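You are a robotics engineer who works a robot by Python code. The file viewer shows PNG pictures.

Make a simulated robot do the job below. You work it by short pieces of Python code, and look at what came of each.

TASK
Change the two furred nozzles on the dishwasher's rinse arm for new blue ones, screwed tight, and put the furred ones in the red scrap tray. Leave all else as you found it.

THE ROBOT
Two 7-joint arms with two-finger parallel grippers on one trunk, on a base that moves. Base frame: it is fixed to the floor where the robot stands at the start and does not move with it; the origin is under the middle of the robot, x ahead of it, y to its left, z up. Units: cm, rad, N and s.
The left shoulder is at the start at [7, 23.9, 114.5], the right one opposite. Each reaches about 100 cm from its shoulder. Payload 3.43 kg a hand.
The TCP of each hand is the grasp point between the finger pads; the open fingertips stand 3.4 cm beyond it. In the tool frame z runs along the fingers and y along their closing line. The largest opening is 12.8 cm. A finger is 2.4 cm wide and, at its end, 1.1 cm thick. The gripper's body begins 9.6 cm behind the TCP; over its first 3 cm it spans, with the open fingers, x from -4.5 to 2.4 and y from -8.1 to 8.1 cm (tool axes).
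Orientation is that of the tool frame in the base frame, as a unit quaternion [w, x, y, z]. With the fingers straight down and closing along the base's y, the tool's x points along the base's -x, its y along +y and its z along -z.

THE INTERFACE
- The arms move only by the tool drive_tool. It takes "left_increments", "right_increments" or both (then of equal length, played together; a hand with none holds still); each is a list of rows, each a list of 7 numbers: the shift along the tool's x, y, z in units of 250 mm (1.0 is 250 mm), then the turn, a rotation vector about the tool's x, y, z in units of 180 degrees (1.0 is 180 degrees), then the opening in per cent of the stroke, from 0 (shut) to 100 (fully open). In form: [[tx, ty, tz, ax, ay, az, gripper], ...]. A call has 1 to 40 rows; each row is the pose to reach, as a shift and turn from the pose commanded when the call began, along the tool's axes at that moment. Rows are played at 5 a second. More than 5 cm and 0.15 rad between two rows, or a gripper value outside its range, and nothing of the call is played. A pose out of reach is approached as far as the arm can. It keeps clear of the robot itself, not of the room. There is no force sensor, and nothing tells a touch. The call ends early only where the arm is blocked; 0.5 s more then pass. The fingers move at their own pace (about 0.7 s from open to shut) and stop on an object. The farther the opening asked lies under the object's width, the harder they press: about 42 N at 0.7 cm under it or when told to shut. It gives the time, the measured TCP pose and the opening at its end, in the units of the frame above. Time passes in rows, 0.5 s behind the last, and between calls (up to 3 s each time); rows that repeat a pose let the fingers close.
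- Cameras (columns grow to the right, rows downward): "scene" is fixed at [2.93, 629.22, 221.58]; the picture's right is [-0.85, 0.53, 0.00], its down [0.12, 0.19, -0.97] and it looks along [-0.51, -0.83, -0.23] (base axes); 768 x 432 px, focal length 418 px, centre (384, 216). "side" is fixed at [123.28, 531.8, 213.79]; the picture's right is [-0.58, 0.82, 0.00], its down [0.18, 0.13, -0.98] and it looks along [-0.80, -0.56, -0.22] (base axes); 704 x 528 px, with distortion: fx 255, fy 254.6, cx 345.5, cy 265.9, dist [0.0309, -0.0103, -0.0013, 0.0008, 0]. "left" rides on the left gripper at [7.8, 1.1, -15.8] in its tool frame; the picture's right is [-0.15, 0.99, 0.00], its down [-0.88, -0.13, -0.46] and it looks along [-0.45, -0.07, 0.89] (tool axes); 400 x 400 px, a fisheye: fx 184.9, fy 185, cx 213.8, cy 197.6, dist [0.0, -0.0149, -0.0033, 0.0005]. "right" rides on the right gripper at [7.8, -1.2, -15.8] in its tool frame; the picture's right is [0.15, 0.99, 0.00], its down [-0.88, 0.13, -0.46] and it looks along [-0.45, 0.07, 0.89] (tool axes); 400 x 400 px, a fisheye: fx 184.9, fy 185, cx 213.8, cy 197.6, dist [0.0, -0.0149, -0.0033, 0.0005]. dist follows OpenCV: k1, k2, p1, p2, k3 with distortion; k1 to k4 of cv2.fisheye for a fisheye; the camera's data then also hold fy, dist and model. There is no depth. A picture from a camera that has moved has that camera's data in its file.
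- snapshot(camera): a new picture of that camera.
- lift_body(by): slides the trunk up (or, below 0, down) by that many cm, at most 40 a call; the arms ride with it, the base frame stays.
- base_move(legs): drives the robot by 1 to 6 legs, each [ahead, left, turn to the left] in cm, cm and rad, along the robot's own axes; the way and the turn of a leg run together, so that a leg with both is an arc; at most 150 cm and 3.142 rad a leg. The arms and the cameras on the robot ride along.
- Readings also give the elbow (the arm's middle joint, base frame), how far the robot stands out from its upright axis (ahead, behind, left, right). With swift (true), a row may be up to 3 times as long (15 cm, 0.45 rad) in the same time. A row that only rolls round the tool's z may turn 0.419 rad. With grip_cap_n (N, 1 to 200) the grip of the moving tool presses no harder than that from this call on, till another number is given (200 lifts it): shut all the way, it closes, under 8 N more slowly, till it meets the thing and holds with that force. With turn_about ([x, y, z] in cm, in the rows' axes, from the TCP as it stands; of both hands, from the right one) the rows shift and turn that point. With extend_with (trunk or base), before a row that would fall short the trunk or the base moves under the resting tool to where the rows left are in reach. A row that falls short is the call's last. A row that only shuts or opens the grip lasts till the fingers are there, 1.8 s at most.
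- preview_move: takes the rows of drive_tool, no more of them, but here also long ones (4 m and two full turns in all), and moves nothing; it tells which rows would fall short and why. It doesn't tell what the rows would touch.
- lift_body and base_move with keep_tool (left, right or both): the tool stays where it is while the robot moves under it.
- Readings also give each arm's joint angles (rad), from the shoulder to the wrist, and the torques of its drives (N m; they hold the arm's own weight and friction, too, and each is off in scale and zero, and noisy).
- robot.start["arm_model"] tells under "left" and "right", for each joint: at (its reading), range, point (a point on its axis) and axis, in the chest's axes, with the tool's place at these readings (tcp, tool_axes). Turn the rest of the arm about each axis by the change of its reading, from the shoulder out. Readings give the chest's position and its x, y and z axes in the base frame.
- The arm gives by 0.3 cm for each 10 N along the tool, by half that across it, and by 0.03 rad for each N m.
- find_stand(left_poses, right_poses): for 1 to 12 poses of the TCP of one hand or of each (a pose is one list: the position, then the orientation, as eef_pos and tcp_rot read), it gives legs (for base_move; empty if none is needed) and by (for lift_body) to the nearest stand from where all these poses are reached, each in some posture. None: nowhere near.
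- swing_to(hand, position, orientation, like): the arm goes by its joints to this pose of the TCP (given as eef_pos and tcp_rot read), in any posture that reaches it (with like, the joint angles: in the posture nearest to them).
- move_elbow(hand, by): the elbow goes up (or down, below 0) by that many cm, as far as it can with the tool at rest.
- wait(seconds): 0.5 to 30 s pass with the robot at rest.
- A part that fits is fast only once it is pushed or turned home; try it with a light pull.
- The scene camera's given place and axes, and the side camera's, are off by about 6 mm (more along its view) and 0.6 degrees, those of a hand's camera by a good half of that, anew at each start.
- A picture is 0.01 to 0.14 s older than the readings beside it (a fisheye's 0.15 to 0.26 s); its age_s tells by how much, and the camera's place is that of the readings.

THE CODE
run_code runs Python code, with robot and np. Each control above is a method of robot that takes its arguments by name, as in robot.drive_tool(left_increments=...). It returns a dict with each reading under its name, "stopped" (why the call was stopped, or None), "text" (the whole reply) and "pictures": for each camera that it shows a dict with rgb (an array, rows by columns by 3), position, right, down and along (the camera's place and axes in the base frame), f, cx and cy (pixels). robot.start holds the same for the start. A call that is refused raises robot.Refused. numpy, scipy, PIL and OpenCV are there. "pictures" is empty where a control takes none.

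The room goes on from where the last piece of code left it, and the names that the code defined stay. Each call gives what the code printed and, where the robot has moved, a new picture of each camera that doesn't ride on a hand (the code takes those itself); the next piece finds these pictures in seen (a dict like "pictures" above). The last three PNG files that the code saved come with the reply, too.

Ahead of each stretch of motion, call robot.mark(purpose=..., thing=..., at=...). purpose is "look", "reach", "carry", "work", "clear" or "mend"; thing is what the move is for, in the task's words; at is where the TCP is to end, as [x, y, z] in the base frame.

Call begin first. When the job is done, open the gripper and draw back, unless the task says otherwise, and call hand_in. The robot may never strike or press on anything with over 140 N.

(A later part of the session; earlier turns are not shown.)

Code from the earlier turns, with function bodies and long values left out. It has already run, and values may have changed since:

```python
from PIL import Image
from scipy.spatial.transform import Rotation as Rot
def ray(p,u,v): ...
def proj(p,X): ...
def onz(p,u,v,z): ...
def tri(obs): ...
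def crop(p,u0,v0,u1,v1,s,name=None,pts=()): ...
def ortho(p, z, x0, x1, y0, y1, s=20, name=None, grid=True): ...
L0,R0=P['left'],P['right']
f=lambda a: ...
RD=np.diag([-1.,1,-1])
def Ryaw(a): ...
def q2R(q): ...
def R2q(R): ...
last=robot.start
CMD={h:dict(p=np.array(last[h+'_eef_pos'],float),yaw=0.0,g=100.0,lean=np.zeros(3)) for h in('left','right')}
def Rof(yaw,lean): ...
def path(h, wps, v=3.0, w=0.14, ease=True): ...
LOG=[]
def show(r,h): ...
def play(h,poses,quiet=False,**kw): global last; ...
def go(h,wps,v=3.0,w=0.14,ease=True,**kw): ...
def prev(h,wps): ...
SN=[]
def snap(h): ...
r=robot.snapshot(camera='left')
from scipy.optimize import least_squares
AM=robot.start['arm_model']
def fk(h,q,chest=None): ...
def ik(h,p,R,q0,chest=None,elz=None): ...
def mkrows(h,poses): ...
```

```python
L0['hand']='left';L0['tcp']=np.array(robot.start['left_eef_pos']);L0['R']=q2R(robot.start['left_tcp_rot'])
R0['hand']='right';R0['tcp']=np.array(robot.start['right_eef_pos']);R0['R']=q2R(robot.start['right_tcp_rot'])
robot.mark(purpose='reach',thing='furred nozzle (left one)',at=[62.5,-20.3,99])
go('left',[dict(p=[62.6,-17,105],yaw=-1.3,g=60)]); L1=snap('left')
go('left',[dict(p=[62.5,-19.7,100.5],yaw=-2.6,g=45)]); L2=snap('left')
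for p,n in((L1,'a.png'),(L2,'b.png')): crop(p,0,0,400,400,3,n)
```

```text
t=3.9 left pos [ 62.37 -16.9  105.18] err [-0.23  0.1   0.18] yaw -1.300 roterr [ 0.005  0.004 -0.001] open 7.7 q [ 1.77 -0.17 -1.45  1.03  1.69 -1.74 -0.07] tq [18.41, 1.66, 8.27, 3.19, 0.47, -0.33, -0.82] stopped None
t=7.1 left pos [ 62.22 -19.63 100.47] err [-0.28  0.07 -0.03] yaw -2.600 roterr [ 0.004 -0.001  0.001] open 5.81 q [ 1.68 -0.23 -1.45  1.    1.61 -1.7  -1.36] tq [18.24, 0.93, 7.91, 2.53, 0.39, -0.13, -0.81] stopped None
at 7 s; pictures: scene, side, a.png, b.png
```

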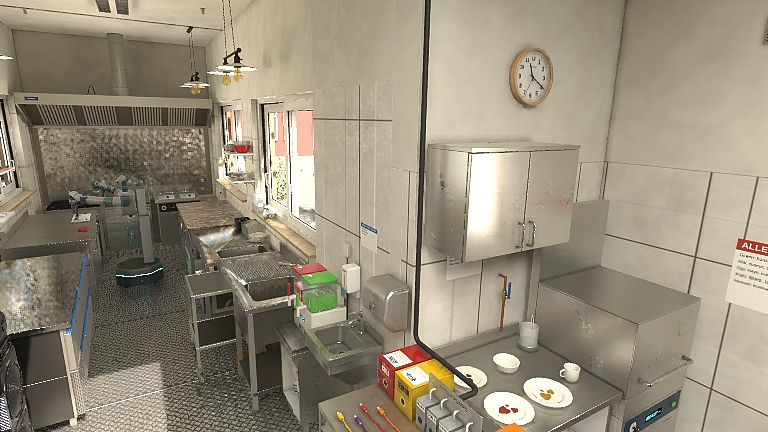

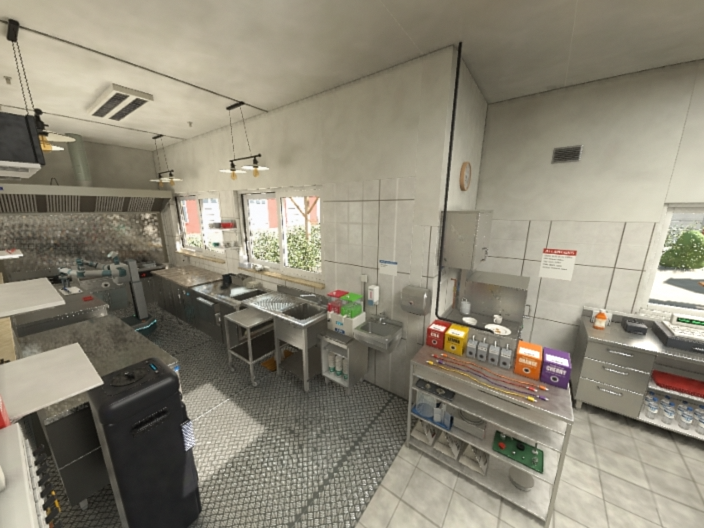

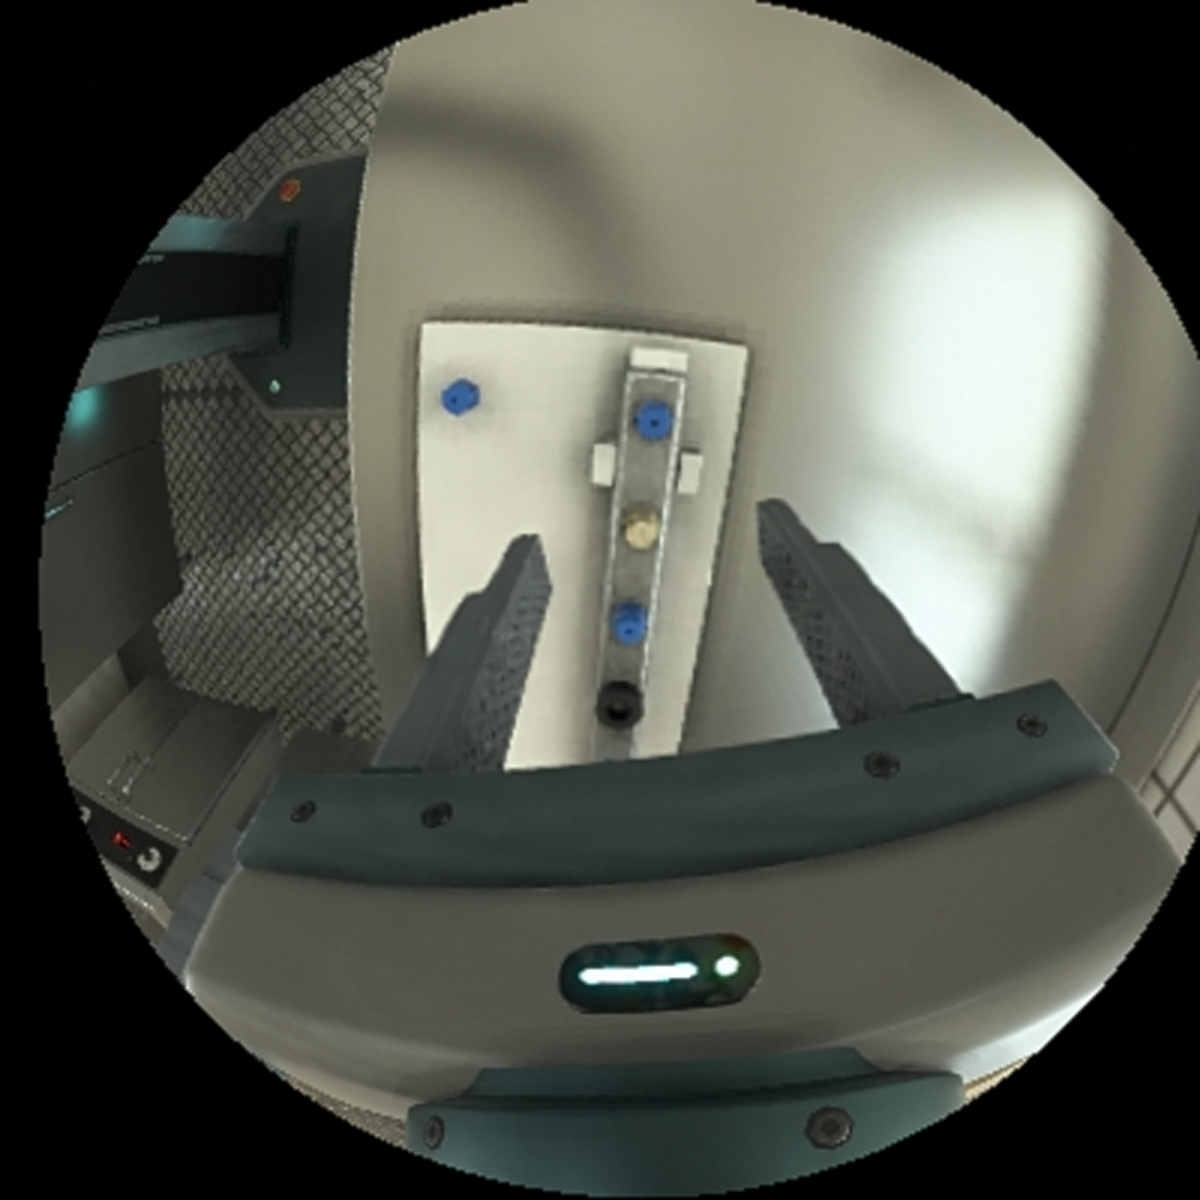

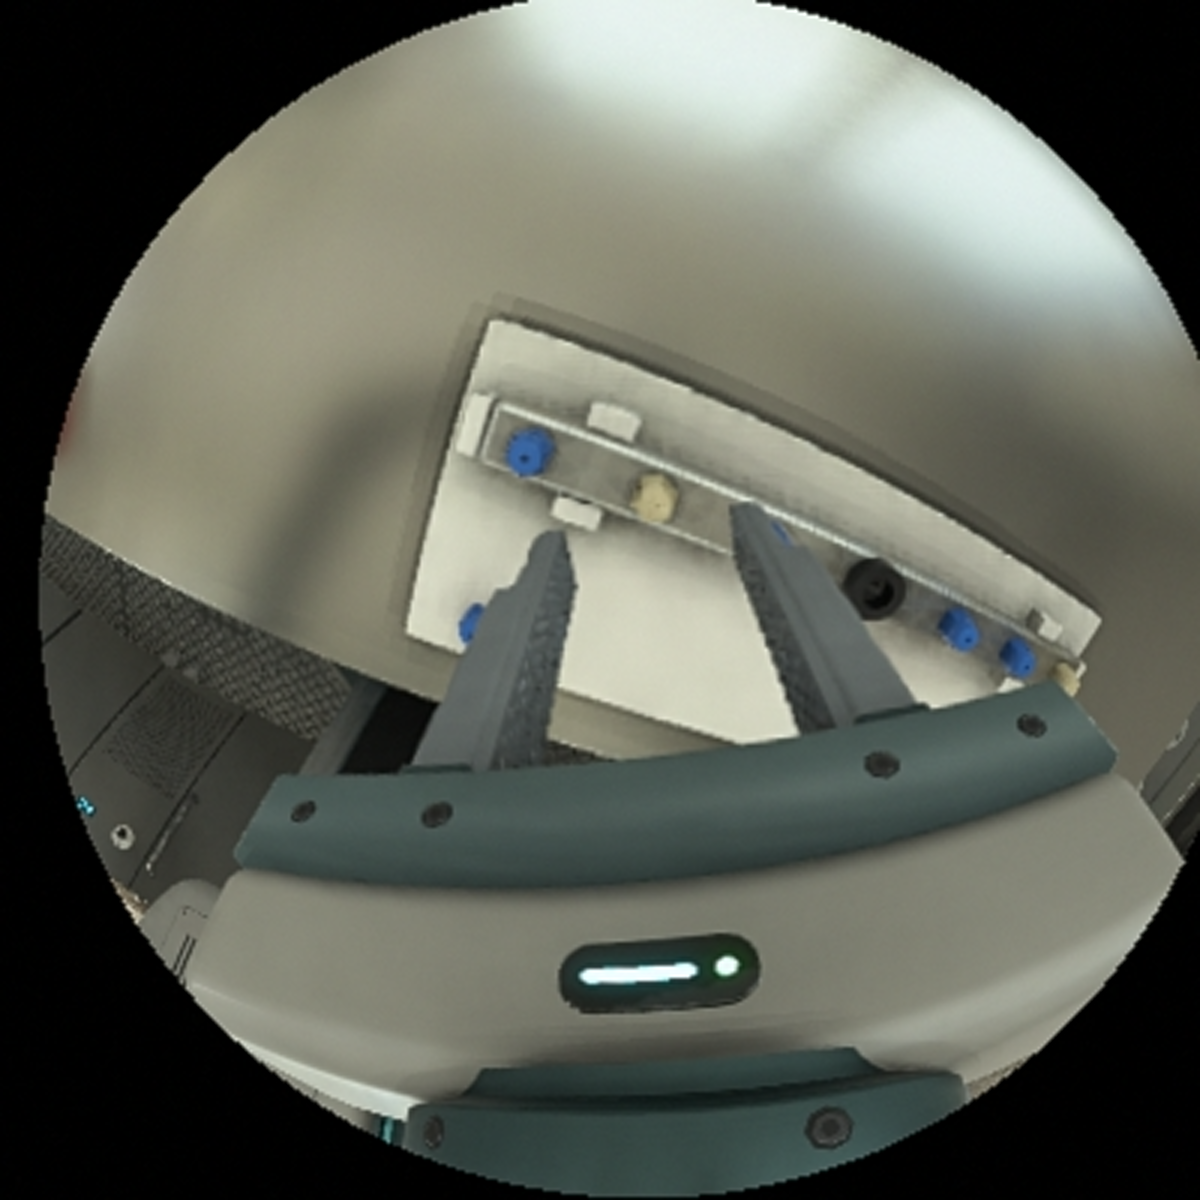

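```python
for _ in range(1): L2b=snap('left')
print(L2['position'],L2b['position'],np.abs(L2['rgb'].astype(int)-L2b['rgb']).mean())
crop(L1,130,95,260,250,8,'a.png'); crop(L2,125,95,265,225,9,'b.png'); crop(L2,260,170,380,245,10,'c.png')
```

```text
[ 69.38 -16.74 116.49] [ 69.38 -16.74 116.49] 2.6733645833333335
at 7 s; pictures: a.png, b.png, c.png
```

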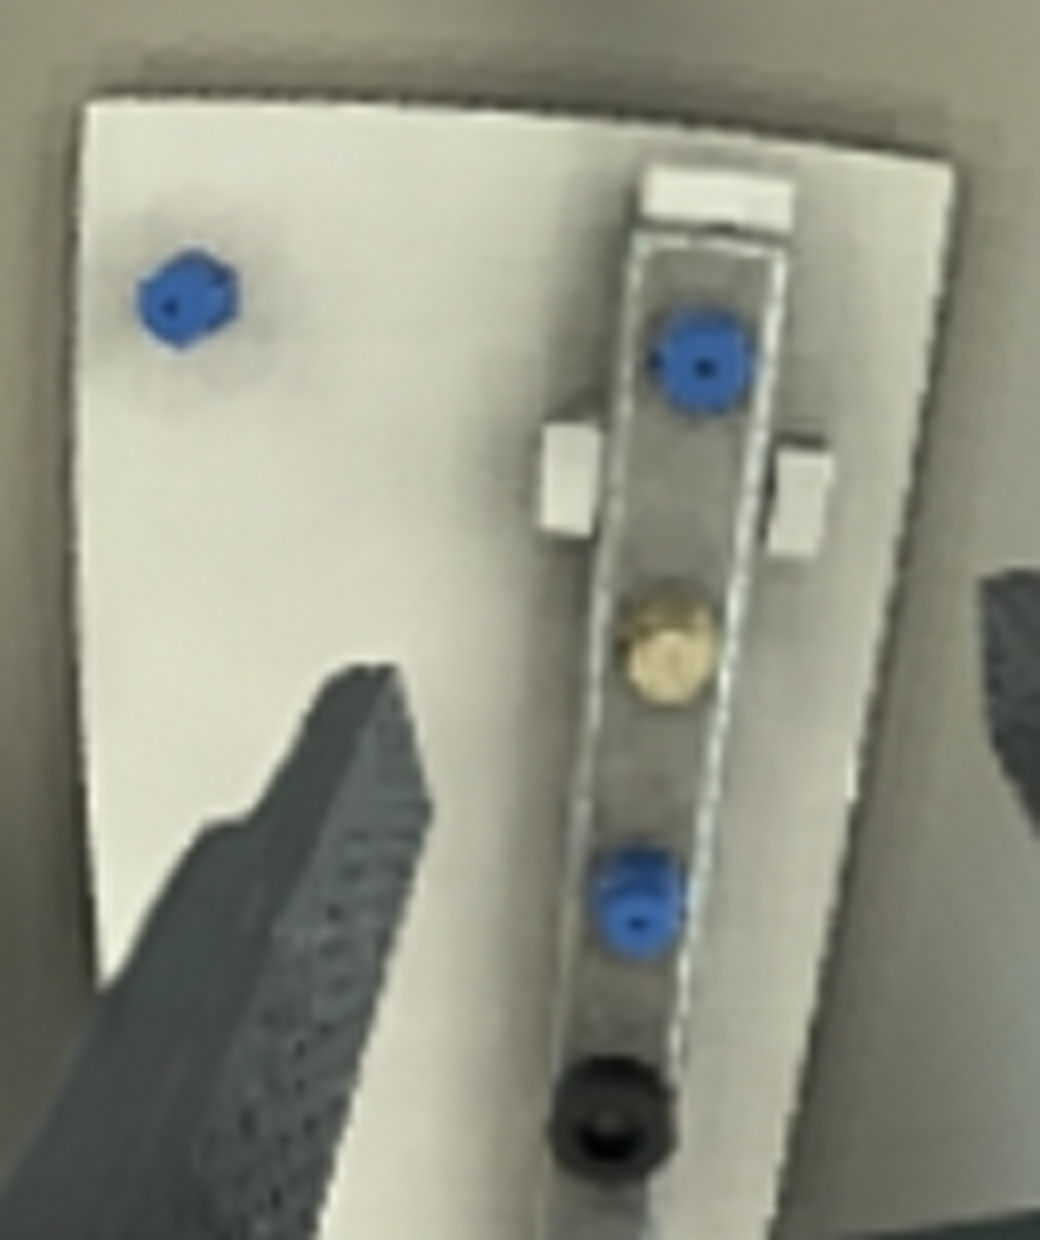

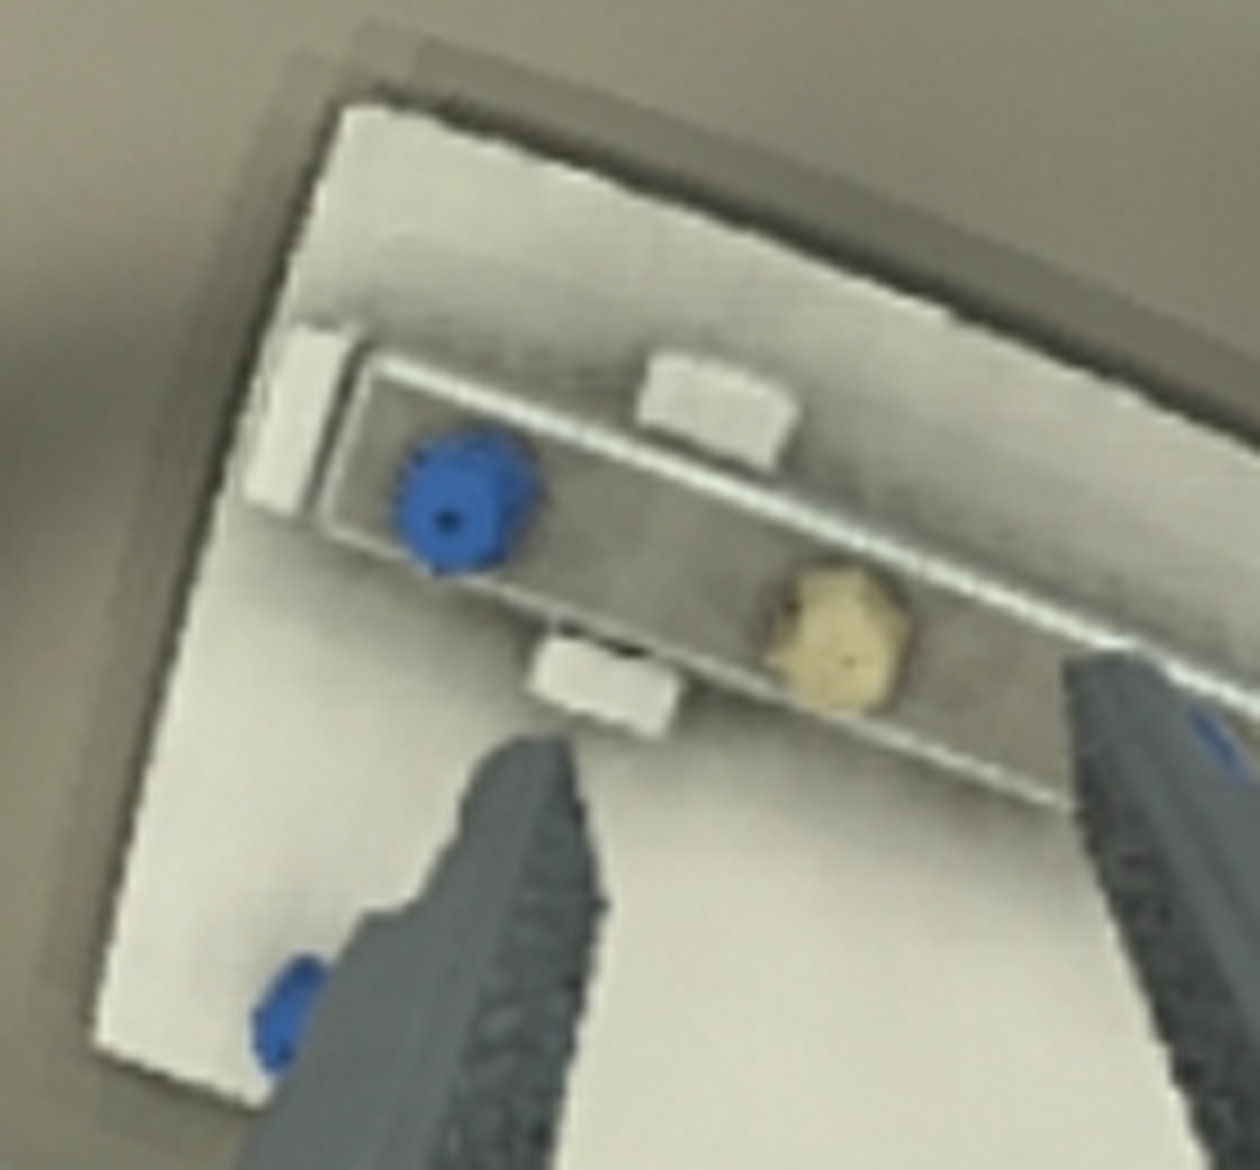

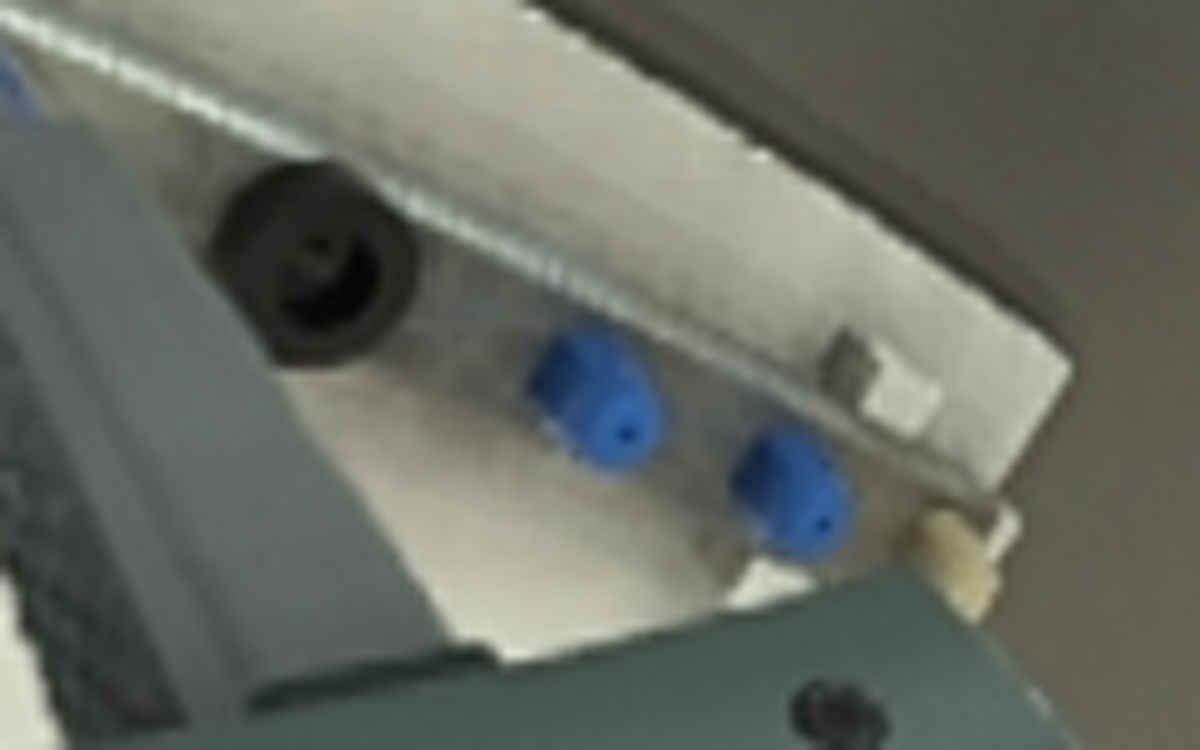

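```python
def C(u0,v0,s): return lambda u,v:(u0+(u+.5)/s-.5,v0+(v+.5)/s-.5)
OBS=[]  # (pic,name,u,v,sigma)
def add(p,conv,sig=0.4,**kw):
    for k,(u,v) in kw.items(): OBS.append((p,k,*conv(u,v),sig))
add(L0,C(50,70,7),newA=(1004,190),n6=(1055,543),n4=(683,618),n3=(367,694),cA=(1133,87),cB=(1220,640),cC=(187,853),b1=(953,472),b2=(984,617),be=(1160,513))
add(L0,C(50,70,7),0.8,n5=(865,577),n2=(249,729))
add(L1,C(130,95,8),newA=(169,306),n6=(705,368),n4=(637,922),cA=(84,100),cB=(955,163),b1=(570,479),b2=(800,502),be=(718,198))
add(L1,C(130,95,8),0.8,n5=(668,666))
add(L2,C(125,95,9),n6=(448,519),cB=(347,103),cA=(93,1040),b1=(606,685),b2=(716,414),be=(297,420))
add(L2,C(125,95,9),0.8,n5=(841,664))
add(L2,C(260,170,10),n3=(626,432),n2=(822,523),cC=(1072,368))
MNT={'left':np.zeros(6),'right':np.zeros(6)}
def corr(p,m=None,d=np.zeros(6)):
    m=MNT[p['hand']] if m is None else m
    q=dict(p); R=p['R']; Rm=R@Rot.from_rotvec(m[3:]).as_matrix()@R.T; Rd=Rot.from_rotvec(d[3:]).as_matrix()
    pos=np.array(p['position'])+R@m[:3]
    q['position']=p['tcp']+Rd@(pos-p['tcp'])+d[:3]
    for k in('right','down','along'): q[k]=Rd@Rm@np.array(p[k])
    q['tcp']=p['tcp']+d[:3]; q['R']=Rd@R
    return q
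def bundle(obs,sp=0.08,sr=0.002,verbose=True,tobs=()):
    pics=[]; 
    for o in obs:
        if not any(o[0] is p for p in pics): pics.append(o[0])
    names=sorted({o[1] for o in obs}); names=[n for n in names if sum(o[1]==n for o in obs)>1]
    obs=[o for o in obs if o[1] in names]
    X0=np.array([tri([(corr(o[0]),o[2],o[3]) for o in obs if o[1]==n])[0] for n in names])
    pi=[[i for i,p in enumerate(pics) if p is o[0]][0] for o in obs]; ni=[names.index(o[1]) for o in obs]
    def un(x): return {'left':x[:6],'right':x[6:12]},x[12:12+6*len(pics)].reshape(-1,6),x[12+6*len(pics):].reshape(-1,3)
    def fr(x):
        m,D,X=un(x); cs=[corr(p,m[p['hand']],D[i]) for i,p in enumerate(pics)]
        e=[(proj(cs[a],X[b])-[o[2],o[3]])/o[4] for o,a,b in zip(obs,pi,ni)]
        for p,Xt,u,v,s in tobs: e.append((proj(corr(p,m[p['hand']]),p['tcp']+p['R']@np.array(Xt))-[u,v])/s)
        return np.r_[np.ravel(e),x[:12]/np.tile([.3,.3,.3,.006,.006,.006],2),(D/np.array([sp]*3+[sr]*3)).ravel()]
    s=least_squares(fr,np.r_[MNT['left'],MNT['right'],np.zeros(6*len(pics)),X0.ravel()],loss='soft_l1',f_scale=2)
    m,D,X=un(s.x); cov=np.linalg.inv(s.jac.T@s.jac); sd=np.sqrt(np.diag(cov))
    MNT.update(m)
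    for p,d in zip(pics,D): p['d']=d
    if verbose:
        print('mount',{k:v.round(3) for k,v in m.items()},'sd',sd[:12].round(3)); print(D.round(3))
        for i,n in enumerate(names): print(n,X[i].round(2),sd[12+6*len(pics)+3*i:][:3].round(2),[round(float(np.linalg.norm(s.fun[2*j:2*j+2])*o[4]),1) for j,o in enumerate(obs) if o[1]==n])
    return dict(zip(names,X))
PT=bundle(OBS)
```

```text
mount {'left': array([-0.209, -0.316, -0.   , -0.003, -0.001,  0.001]), 'right': array([-0., -0.,  0., -0., -0., -0.])} sd [0.169 0.149 0.3   0.003 0.005 0.006 0.3   0.3   0.3   0.006 0.006 0.006]
[[-0.008  0.008  0.011  0.     0.     0.   ]
 [ 0.006 -0.039 -0.003 -0.001 -0.    -0.   ]
 [ 0.001  0.03  -0.008  0.    -0.     0.   ]]
b1 [ 59.9  -16.98  91.2 ] [0.08 0.08 0.52] [0.2, 0.1, 0.1]
b2 [ 64.67 -16.93  91.2 ] [0.09 0.08 0.56] [0.1, 0.2, 0.3]
be [ 62.22 -10.85  91.18] [0.08 0.1  0.52] [0.0, 0.2, 0.2]
cA [48.5  -9.67 89.66] [0.19 0.12 0.51] [0.3, 0.2, 0.2]
cB [67.09 -9.47 89.45] [0.12 0.12 0.57] [0.2, 0.2, 0.0]
cC [ 67.69 -54.95  89.42] [0.28 0.81 0.72] [0.5, 0.4]
n2 [ 62.55 -45.42  93.02] [0.23 0.68 0.67] [0.4, 0.1]
n3 [ 62.47 -39.14  93.18] [0.17 0.41 0.55] [0.5, 0.3]
n4 [ 62.38 -26.    93.41] [0.12 0.32 0.72] [0.2, 0.2]
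n5 [ 62.31 -19.98  93.42] [0.11 0.14 0.59] [0.3, 0.3, 0.0]
n6 [ 62.27 -13.96  93.6 ] [0.08 0.08 0.5 ] [0.3, 0.1, 0.2]
newA [ 51.45 -13.89  91.86] [0.17 0.12 0.65] [0.0, 0.0]
at 7 s; pictures: none, as the robot has not moved
```

```python
def tips(p,z=3.4,w=1.2):
    return [p['tcp']+p['R']@np.array([sx*w,sy*p['open']/2,z]) for sy in(-1,1) for sx in(1,-1)]
L0['open']=12.79; R0['open']=12.77
ims=[]
for p in (L0,L1,L2):
    c=corr(p); T=tips(p); row=[]
    for k in(0,2):
        uv=proj(c,(T[k]+T[k+1])/2); u0,v0=int(uv[0])-20,int(uv[1])-20
        print(u0,v0,proj(c,T[k]).round(1),proj(c,T[k+1]).round(1))
        row.append(crop(c,u0,v0,u0+40,v0+40,12,None,T))
    ims.append(np.vstack(row))
Image.fromarray(np.hstack(ims)).save('a.png')
```

```text
143 168 [160.4 179.5] [165.6 198. ]
253 153 [272.8 163.9] [273.2 183.6]
163 163 [180.8 173.8] [185.2 193. ]
230 154 [249.9 164. ] [251.4 184. ]
169 161 [187.8 171.6] [191.9 190.8]
220 154 [239.8 164.3] [241.7 184.2]
at 7 s; pictures: a.png
```

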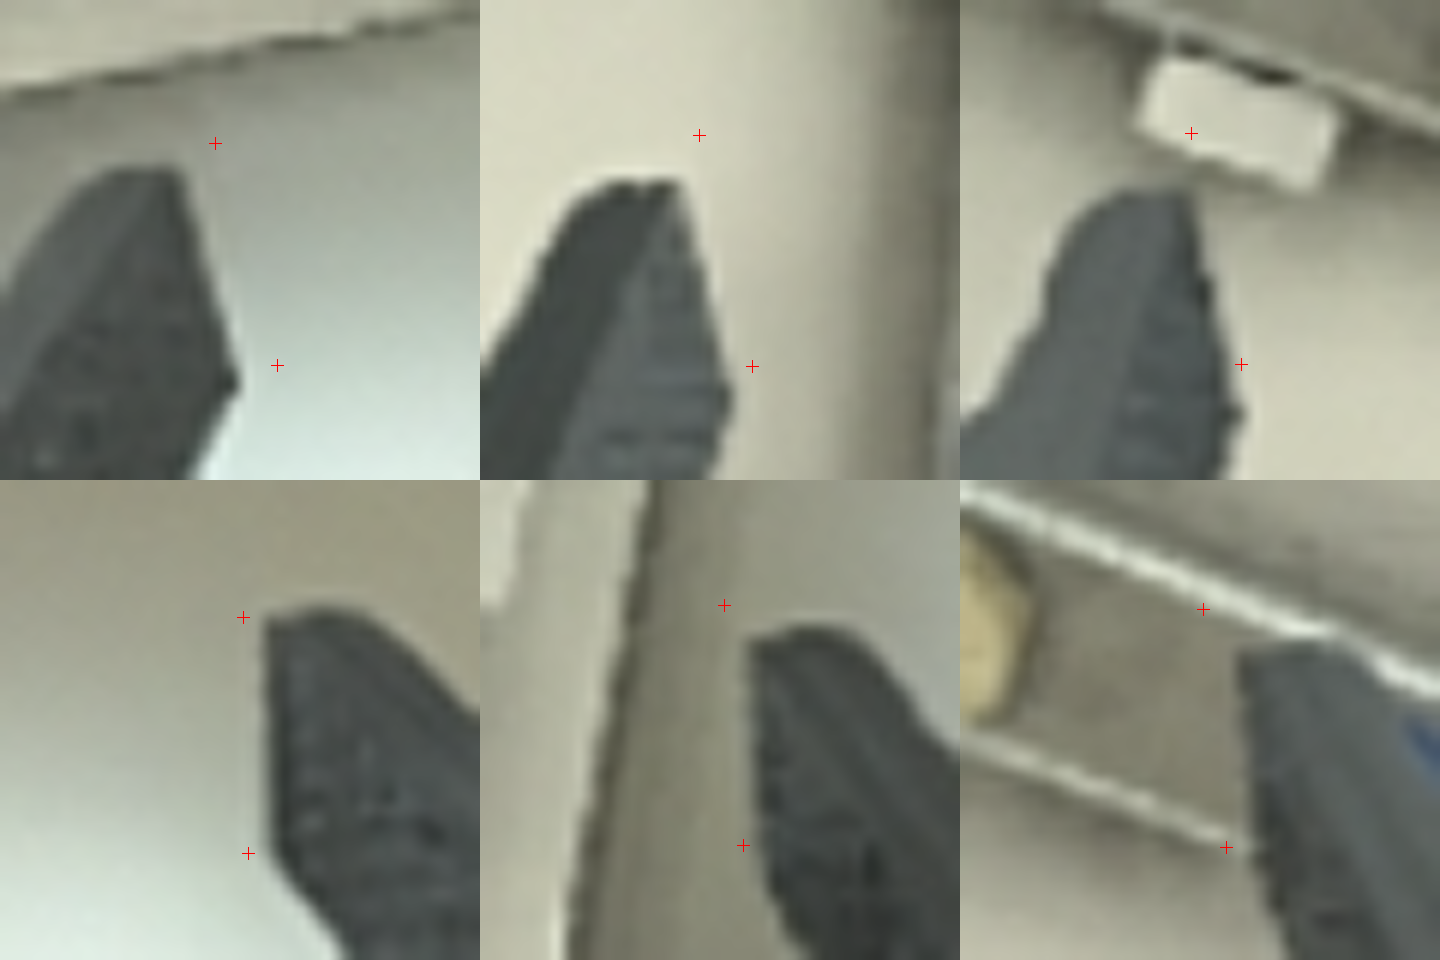

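```python
TO=[]
def addt(p,u0,v0,sy,a,b):
    c=C(u0,v0,12)
    if a: TO.append((p,1,sy,*c(*a)))
    if b: TO.append((p,-1,sy,*c(*b)))
addt(L0,143,168,-1,(180,166),(241,385)); addt(L0,253,153,1,(263,140),(272,382))
addt(L1,163,163,-1,(200,180),(253,402)); addt(L1,230,154,1,(266,158),(285,395))
addt(L2,169,161,-1,(231,188),(286,415)); addt(L2,220,154,1,(275,170),None)
def fr(x,ret=False):
    e=[]
    for p,sx,sy,u,v in TO:
        Xt=np.array([sx*x[6],sy*(p['open']/2+x[7]),3.4+x[8]*(12.8-p['open'])/10])
        e.append((proj(corr(p,x[:6]),p['tcp']+p['R']@Xt)-[u,v])/.4)
    if ret: return np.array(e)*.4
    return np.r_[np.ravel(e),x[:6]/[.3,.3,.3,.006,.006,.006],(x[6]-1.2)/.2,x[7]/.1,x[8]/1]
s=least_squares(fr,np.r_[np.zeros(6),1.2,0,0]); print(s.x.round(3),np.sqrt(np.diag(np.linalg.inv(s.jac.T@s.jac))).round(3)); print(fr(s.x,True).round(1))
for p in(L0,L1,L2): print(p['R'].T@(p['position']-p['tcp']),p['R'].T@p['along'],p['R'].T@p['right'])
```

```text
[-4.490e-01 -4.770e-01  9.980e-01 -1.000e-02 -1.000e-03  3.000e-03
  1.117e+00 -8.600e-02 -1.039e+00] [0.121 0.104 0.149 0.005 0.006 0.003 0.017 0.039 0.114]
[[ 1.2  0.2]
 [ 1.3 -0.1]
 [ 0.5  0.8]
 [ 0.1 -0.3]
 [ 0.  -0.2]
 [ 0.3  0.4]
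 [ 0.4 -0. ]
 [ 0.2  0.1]
 [-1.2 -0.7]
 [-1.5 -0.2]
 [-1.  -0. ]]
[  7.94347786   0.98566871 -15.75219085] [-0.45141225 -0.06617986  0.88986761] [-1.44519995e-01  9.89492332e-01  1.87672337e-04]
[  7.70588409   1.03187257 -15.78631969] [-0.45283682 -0.06593132  0.88914316] [-0.14696943  0.98916178 -0.00149943]
[  7.67161824   1.17109204 -16.00102862] [-0.45349471 -0.06477483  0.88886319] [-0.14378167  0.98959614 -0.00111555]
at 7 s; pictures: none, as the robot has not moved
```

```python
def nominal(h):
    ps=[p for p in [L0,R0]+SN if p['hand']==h]
    A=np.mean([p['R'].T@np.array([p['right'],p['down'],p['along']]).T for p in ps],0); U,_,Vt=np.linalg.svd(A); A=U@Vt
    return np.array([7.8,1.1 if h=='left' else -1.2,-15.8]),A
NOM={h:nominal(h) for h in('left','right')}
print(NOM)
def toolcam(h,m=None,rgb=None):
    t,A=NOM[h]; q=dict(L0); q.update(hand=h,position=t,right=A[:,0],down=A[:,1],along=A[:,2],tcp=np.zeros(3),R=np.eye(3))
    if rgb is not None: q['rgb']=rgb
    return corr(q,m)
def fr(x,ret=False):
    e=[]
    for p,sx,sy,u,v in TO:
        Xt=np.array([sx*x[6],sy*(p['open']/2+x[7]),3.4+x[8]*(12.8-p['open'])/10])
        e.append((proj(toolcam('left',x[:6]),Xt)-[u,v])/.4)
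    if ret: return np.array(e)*.4
    return np.r_[np.ravel(e),x[:6]/[.3,.3,.3,.006,.006,.006],(x[6]-1.2)/.2,x[7]/.1,x[8]/1]
s=least_squares(fr,np.r_[np.zeros(6),1.2,0,0]); print(s.x.round(3),np.sqrt(np.diag(np.linalg.inv(s.jac.T@s.jac))).round(3)); print(fr(s.x,True).round(1))
for p in(L0,L1,L2):
    A=np.array([p['right'],p['down'],p['along']]).T; R=A@NOM['left'][1].T
    print((p['position']-R@NOM['left'][0]).round(2),p['tcp'],Rot.from_matrix(R@p['R'].T).as_rotvec().round(4))
```

```text
{'left': (array([  7.8,   1.1, -15.8]), array([[-1.44723813e-01, -8.79776912e-01, -4.52821822e-01],
       [ 9.89471694e-01, -1.29088938e-01, -6.54355599e-02],
       [-8.85593144e-04, -4.57524459e-01,  8.89196595e-01]])), 'right': (array([  7.8,  -1.2, -15.8]), array([[ 0.14364124, -0.88094408, -0.45089325],
       [ 0.98962597,  0.12659385,  0.06792959],
       [-0.00276186, -0.45597316,  0.88998924]]))}
[-1.850e-01 -2.560e-01  6.300e-01  0.000e+00  1.000e-03  8.000e-03
  1.169e+00  1.020e-01  2.130e-01] [0.122 0.112 0.152 0.005 0.006 0.003 0.017 0.04  0.118]
[[-0.  -0. ]
 [ 0.3  0.1]
 [ 0.   0.2]
 [-0.3 -0.3]
 [ 0.  -0.2]
 [ 0.3  0.2]
 [-0.1  0.2]
 [-0.2  0.2]
 [-0.1 -0.3]
 [-0.4 -0.2]
 [ 0.5  0.2]]
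[ 62.61 -11.09 115.65] [ 62.78 -10.96 115.71] [-0.0009  0.0016  0.0002]
[ 62.32 -17.01 105.17] [ 62.37 -16.9  105.18] [-0.     -0.0006 -0.0023]
[ 62.14 -19.77 100.68] [ 62.22 -19.63 100.47] [-0.0005  0.0005  0.001 ]
at 7 s; pictures: none, as the robot has not moved
```

```python
TIP={'left':np.array([1.17,0.05]),'right':np.array([1.17,0.05])}
def bundle(obs,sp=0.07,sr=0.0015,verbose=True):
    pics=[]; 
    for o in obs:
        if not any(o[0] is p for p in pics): pics.append(o[0])
    names=sorted({o[1] for o in obs}); names=[n for n in names if sum(o[1]==n for o in obs)>1]
    obs=[o for o in obs if o[1] in names]
    X0=np.array([tri([(corr(o[0]),o[2],o[3]) for o in obs if o[1]==n])[0] for n in names])
    pi=[[i for i,p in enumerate(pics) if p is o[0]][0] for o in obs]; ni=[names.index(o[1]) for o in obs]
    K=14
    def un(x): return {'left':x[:6],'right':x[6:12]},x[K:K+6*len(pics)].reshape(-1,6),x[K+6*len(pics):].reshape(-1,3)
    def fr(x):
        m,D,X=un(x); cs=[corr(p,m[p['hand']],D[i]) for i,p in enumerate(pics)]
        e=[(proj(cs[a],X[b])-[o[2],o[3]])/o[4] for o,a,b in zip(obs,pi,ni)]
        tc={h:toolcam(h,m[h]) for h in m}
        for p,sx,sy,u,v in TO: e.append((proj(tc[p['hand']],[sx*x[12],sy*(p['open']/2+x[13]),3.4])-[u,v])/.45)
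        return np.r_[np.ravel(e),x[:12]/np.tile([.3,.3,.35,.006,.006,.006],2),(x[12]-1.2)/.1,x[13]/.1,(D/np.array([sp]*3+[sr]*3)).ravel()]
    s=least_squares(fr,np.r_[MNT['left'],MNT['right'],1.17,0.05,np.zeros(6*len(pics)),X0.ravel()],loss='soft_l1',f_scale=2)
    m,D,X=un(s.x); cov=np.linalg.inv(s.jac.T@s.jac); sd=np.sqrt(np.diag(cov))
    MNT.update(m)
    for p,d in zip(pics,D): p['d']=d
    if verbose:
        print('mount',{k:v.round(3) for k,v in m.items()},s.x[12:14].round(3),'sd',sd[:12].round(3)); print(D.round(3))
        for i,n in enumerate(names): print(n,X[i].round(2),sd[K+6*len(pics)+3*i:][:3].round(2),[round(float(np.linalg.norm(s.fun[2*j:2*j+2])*o[4]),1) for j,o in enumerate(obs) if o[1]==n])
    return dict(zip(names,X))
PT=bundle(OBS)
cam=lambda p:corr(p,None,p.get('d',np.zeros(6)))
ims=[ortho(cam(p),z,PT['n5'][0]-2.5,PT['n5'][0]+2.5,PT['n5'][1]-2.5,PT['n5'][1]+2.5,90) for z in(PT['n5'][2]-0.8,) for p in(L0,L1,L2)]
ims2=[ortho(cam(p),z,PT['n6'][0]-2.5,PT['n6'][0]+2.5,PT['n6'][1]-2.5,PT['n6'][1]+2.5,90) for z in(PT['n6'][2]-0.8,) for p in(L0,L1,L2)]
Image.fromarray(np.vstack([np.hstack([i[:450,:450] for i in ims]),np.hstack([i[:450,:450] for i in ims2])])).save('a.png')
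```

```text
mount {'left': array([-0.269, -0.367,  0.803, -0.004,  0.   ,  0.006]), 'right': array([-0.,  0., -0.,  0.,  0.,  0.])} [1.156 0.045] sd [0.111 0.064 0.133 0.002 0.004 0.003 0.3   0.3   0.35  0.006 0.006 0.006]
[[-0.009  0.017  0.008  0.     0.     0.   ]
 [ 0.02  -0.026 -0.002 -0.    -0.    -0.   ]
 [-0.011  0.008 -0.005  0.    -0.     0.   ]]
b1 [ 59.88 -16.96  90.5 ] [0.08 0.07 0.3 ] [0.2, 0.1, 0.1]
b2 [ 64.64 -16.94  90.51] [0.06 0.07 0.32] [0.1, 0.2, 0.3]
be [ 62.23 -10.87  90.48] [0.07 0.07 0.29] [0.0, 0.2, 0.2]
cA [48.54 -9.62 88.91] [0.17 0.09 0.34] [0.3, 0.2, 0.2]
cB [67.08 -9.52 88.76] [0.08 0.09 0.34] [0.2, 0.2, 0.1]
cC [ 67.44 -54.8   88.76] [0.16 0.67 0.54] [0.4, 0.4]
n2 [ 62.37 -45.3   92.32] [0.17 0.6  0.53] [0.4, 0.1]
n3 [ 62.32 -39.04  92.48] [0.12 0.33 0.37] [0.5, 0.3]
n4 [ 62.3  -25.98  92.67] [0.1  0.31 0.6 ] [0.2, 0.2]
n5 [ 62.27 -19.96  92.72] [0.1  0.13 0.4 ] [0.3, 0.3, 0.1]
n6 [ 62.25 -13.97  92.9 ] [0.06 0.06 0.26] [0.4, 0.1, 0.2]
newA [ 51.47 -13.85  91.13] [0.16 0.1  0.53] [0.0, 0.0]
at 7 s; pictures: a.png
```

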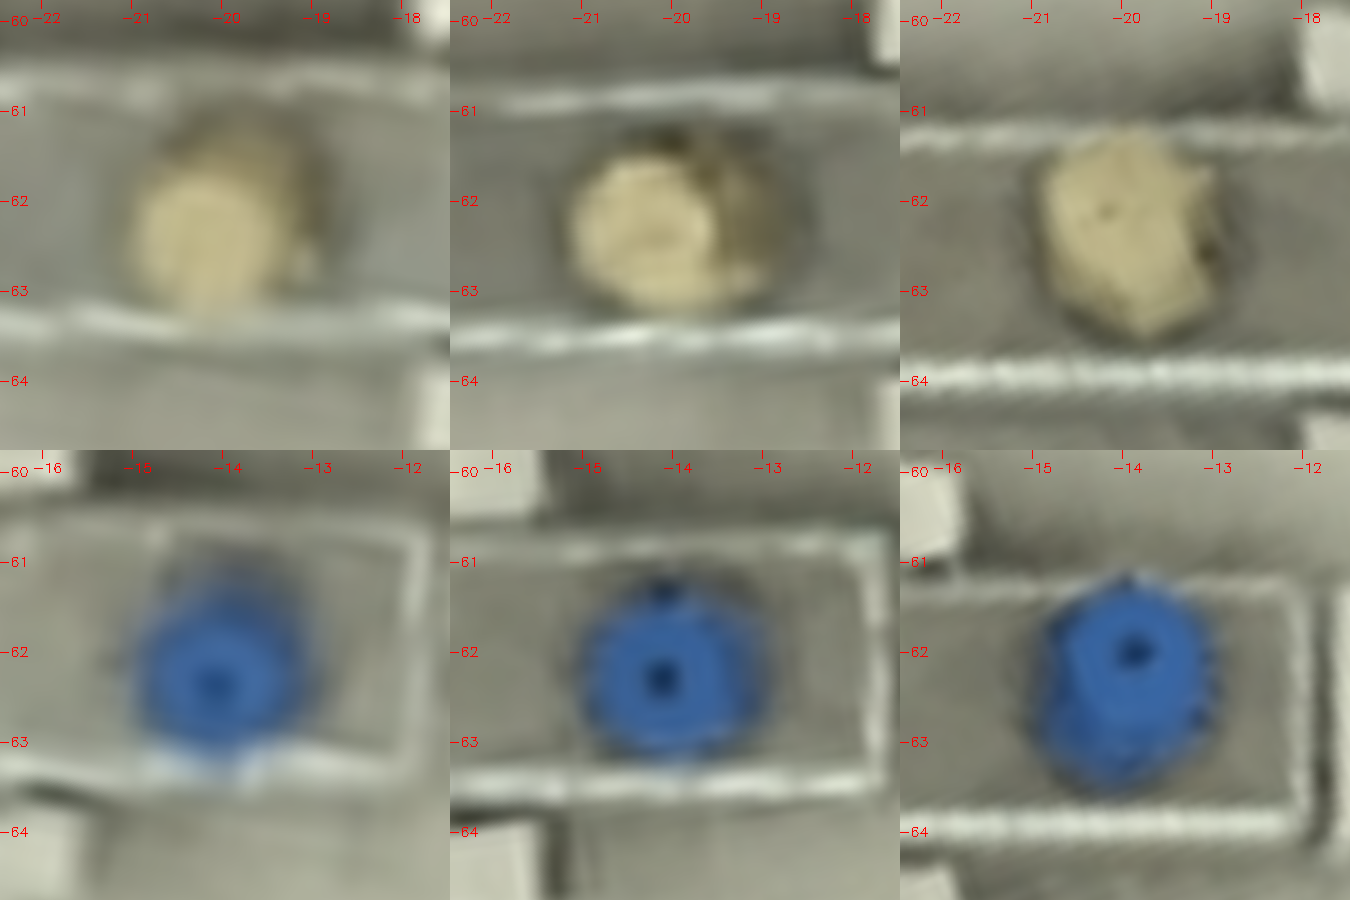

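```python
OFF={'left':np.array([0.3,0.03,-0.12]),'right':np.zeros(3)}
go('left',[dict(p=np.array([62.27,-19.96,97.3])+OFF['left'],yaw=-4.08,g=30)]); L3=snap('left')
def ctcp(p):
    c=cam(p); A=np.array([p['right'],p['down'],p['along']]).T; R=A@NOM[p['hand']][1].T
    return p['position']-R@NOM[p['hand']][0]+p.get('d',np.zeros(6))[:3]
print(ctcp(L3))
crop(cam(L3),150,110,290,240,9,'a.png',list(PT.values())); crop(L3,0,0,400,400,3,'b.png')
```

```text
t=10.3 left pos [ 62.4  -19.88  97.24] err [-0.17  0.05  0.06] yaw -4.080 roterr [ 0.004 -0.002  0.   ] open 3.82 q [ 1.64 -0.23 -1.47  1.    1.58 -1.68 -2.84] tq [19.2, 0.6, 8.29, 3.37, 0.34, -0.37, -0.76] stopped None
[ 62.24126671 -19.92403693  97.29121951]
at 10 s; pictures: scene, side, a.png, b.png
```

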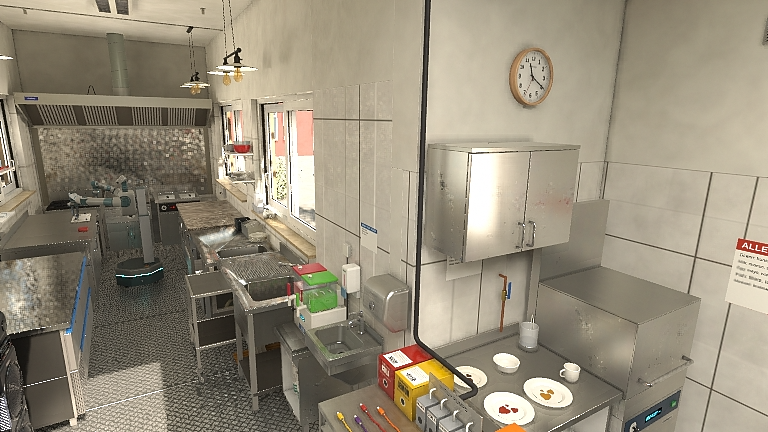

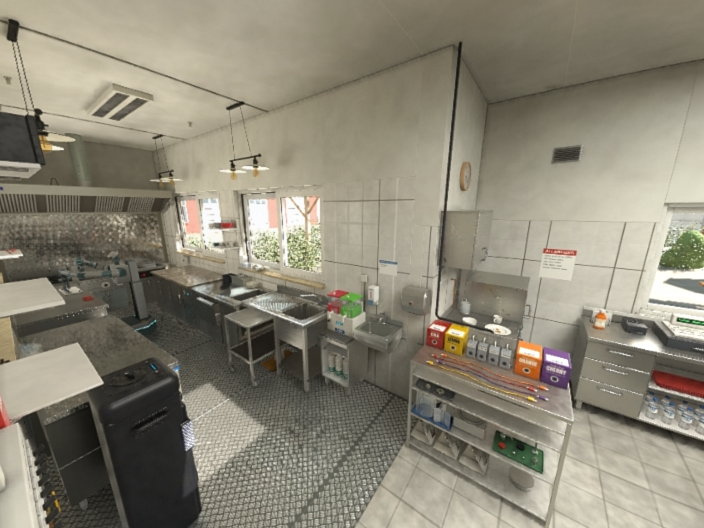

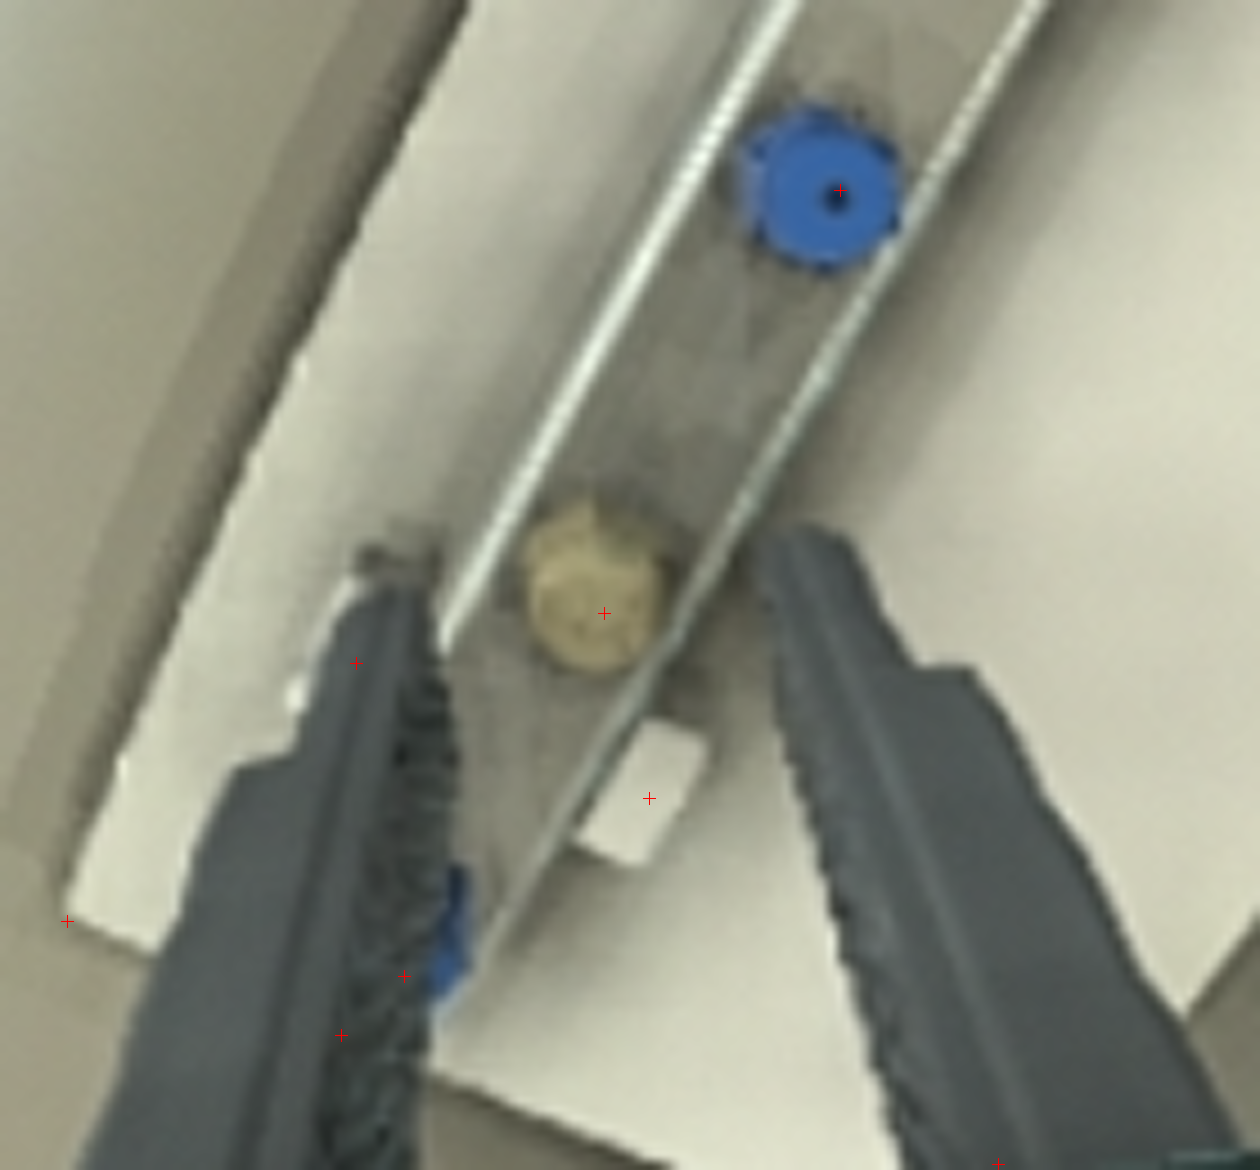

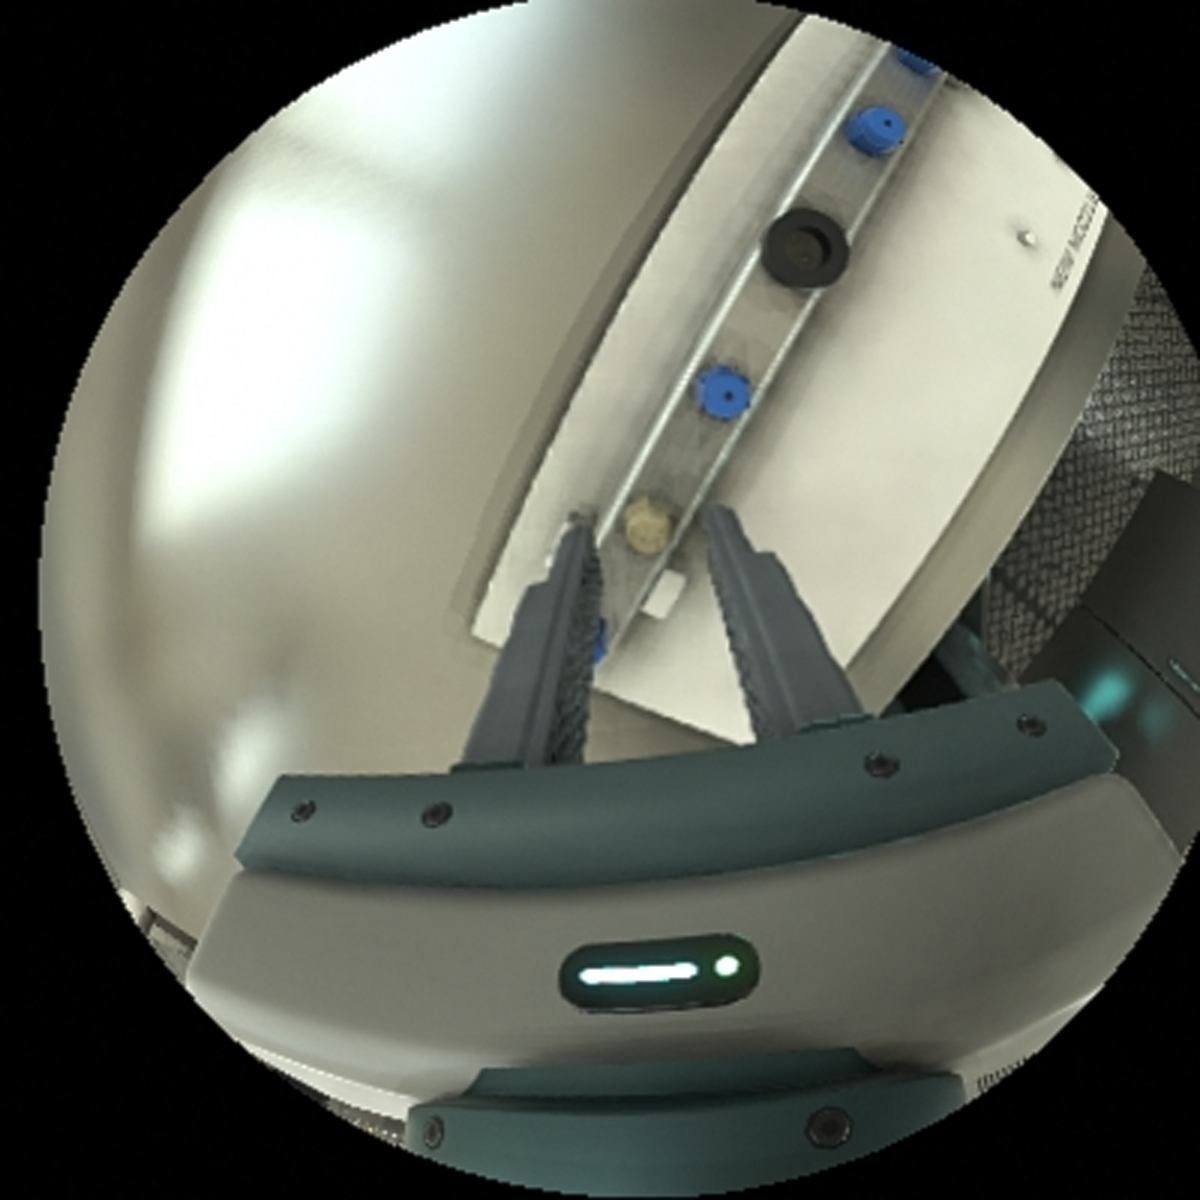

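```python
def darkdot(p,u,v,r=2):
    g=p['rgb'].astype(float)[...,2]; u0,v0=int(round(u)),int(round(v))
    w=g[v0-r:v0+r+1,u0-r:u0+r+1]; j,i=np.unravel_index(w.argmin(),w.shape); u0+=i-r; v0+=j-r
    w=g[v0-2:v0+3,u0-2:u0+3]; w=np.clip(np.percentile(w,60)-w,0,None)**1.5; yy,xx=np.mgrid[-2:3,-2:3]
    return u0+(w*xx).sum()/w.sum(),v0+(w*yy).sum()/w.sum()
I=lambda u,v:(u,v)
add(L3,C(150,110,9),n4=(836,197),b1=(642,792),cB=(64,917)); add(L3,C(150,110,9),0.8,n5=(597,615))
add(L3,I,n3=darkdot(L3,295.3,40.5))
PT=bundle(OBS)
print(ctcp(L3))
def montage(pics,X,zs,half=2.5,s=70,name='a.png'):
    n=int(2*half*s)
    Image.fromarray(np.vstack([np.hstack([ortho(cam(p),z,X[0]-half,X[0]+half,X[1]-half,X[1]+half,s)[:n,:n] for p in pics]) for z in zs])).save(name)
montage([L0,L1,L2,L3],PT['n5'],[90.7,92.1,92.8])
crop(L3,250,10,380,110,10,'b.png')
```

```text
mount {'left': array([-0.244, -0.383,  0.785, -0.005, -0.001,  0.006]), 'right': array([-0., -0.,  0., -0.,  0.,  0.])} [1.158 0.051] sd [0.105 0.061 0.13  0.002 0.004 0.003 0.3   0.3   0.35  0.006 0.006 0.006]
[[-0.003  0.014  0.008  0.     0.     0.   ]
 [ 0.029 -0.019 -0.004 -0.    -0.    -0.   ]
 [ 0.004  0.015 -0.024  0.    -0.    -0.   ]
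 [-0.03  -0.011  0.02   0.     0.     0.001]]
b1 [ 59.92 -16.96  90.43] [0.06 0.05 0.18] [0.3, 0.1, 0.3, 0.3]
b2 [ 64.66 -16.94  90.5 ] [0.06 0.06 0.28] [0.1, 0.2, 0.3]
be [ 62.25 -10.86  90.45] [0.06 0.07 0.25] [0.0, 0.2, 0.1]
cA [48.55 -9.61 88.88] [0.15 0.09 0.3 ] [0.3, 0.2, 0.2]
cB [67.11 -9.51 88.69] [0.06 0.08 0.21] [0.2, 0.2, 0.1, 0.1]
cC [ 67.45 -54.69  88.86] [0.16 0.62 0.49] [0.4, 0.3]
n2 [ 62.4  -45.26  92.38] [0.16 0.59 0.5 ] [0.4, 0.1]
n3 [ 62.32 -38.94  92.59] [0.1  0.26 0.31] [0.4, 0.5, 0.2]
n4 [ 62.3  -25.9   92.82] [0.06 0.08 0.19] [0.2, 0.2, 0.0]
n5 [ 62.3  -19.93  92.78] [0.08 0.07 0.22] [0.4, 0.3, 0.1, 0.1]
n6 [ 62.27 -13.96  92.88] [0.06 0.06 0.22] [0.3, 0.1, 0.2]
newA [ 51.48 -13.84  91.12] [0.15 0.1  0.51] [0.0, 0.0]
[ 62.21099703 -19.93467389  97.3110243 ]
at 10 s; pictures: a.png, b.png
```

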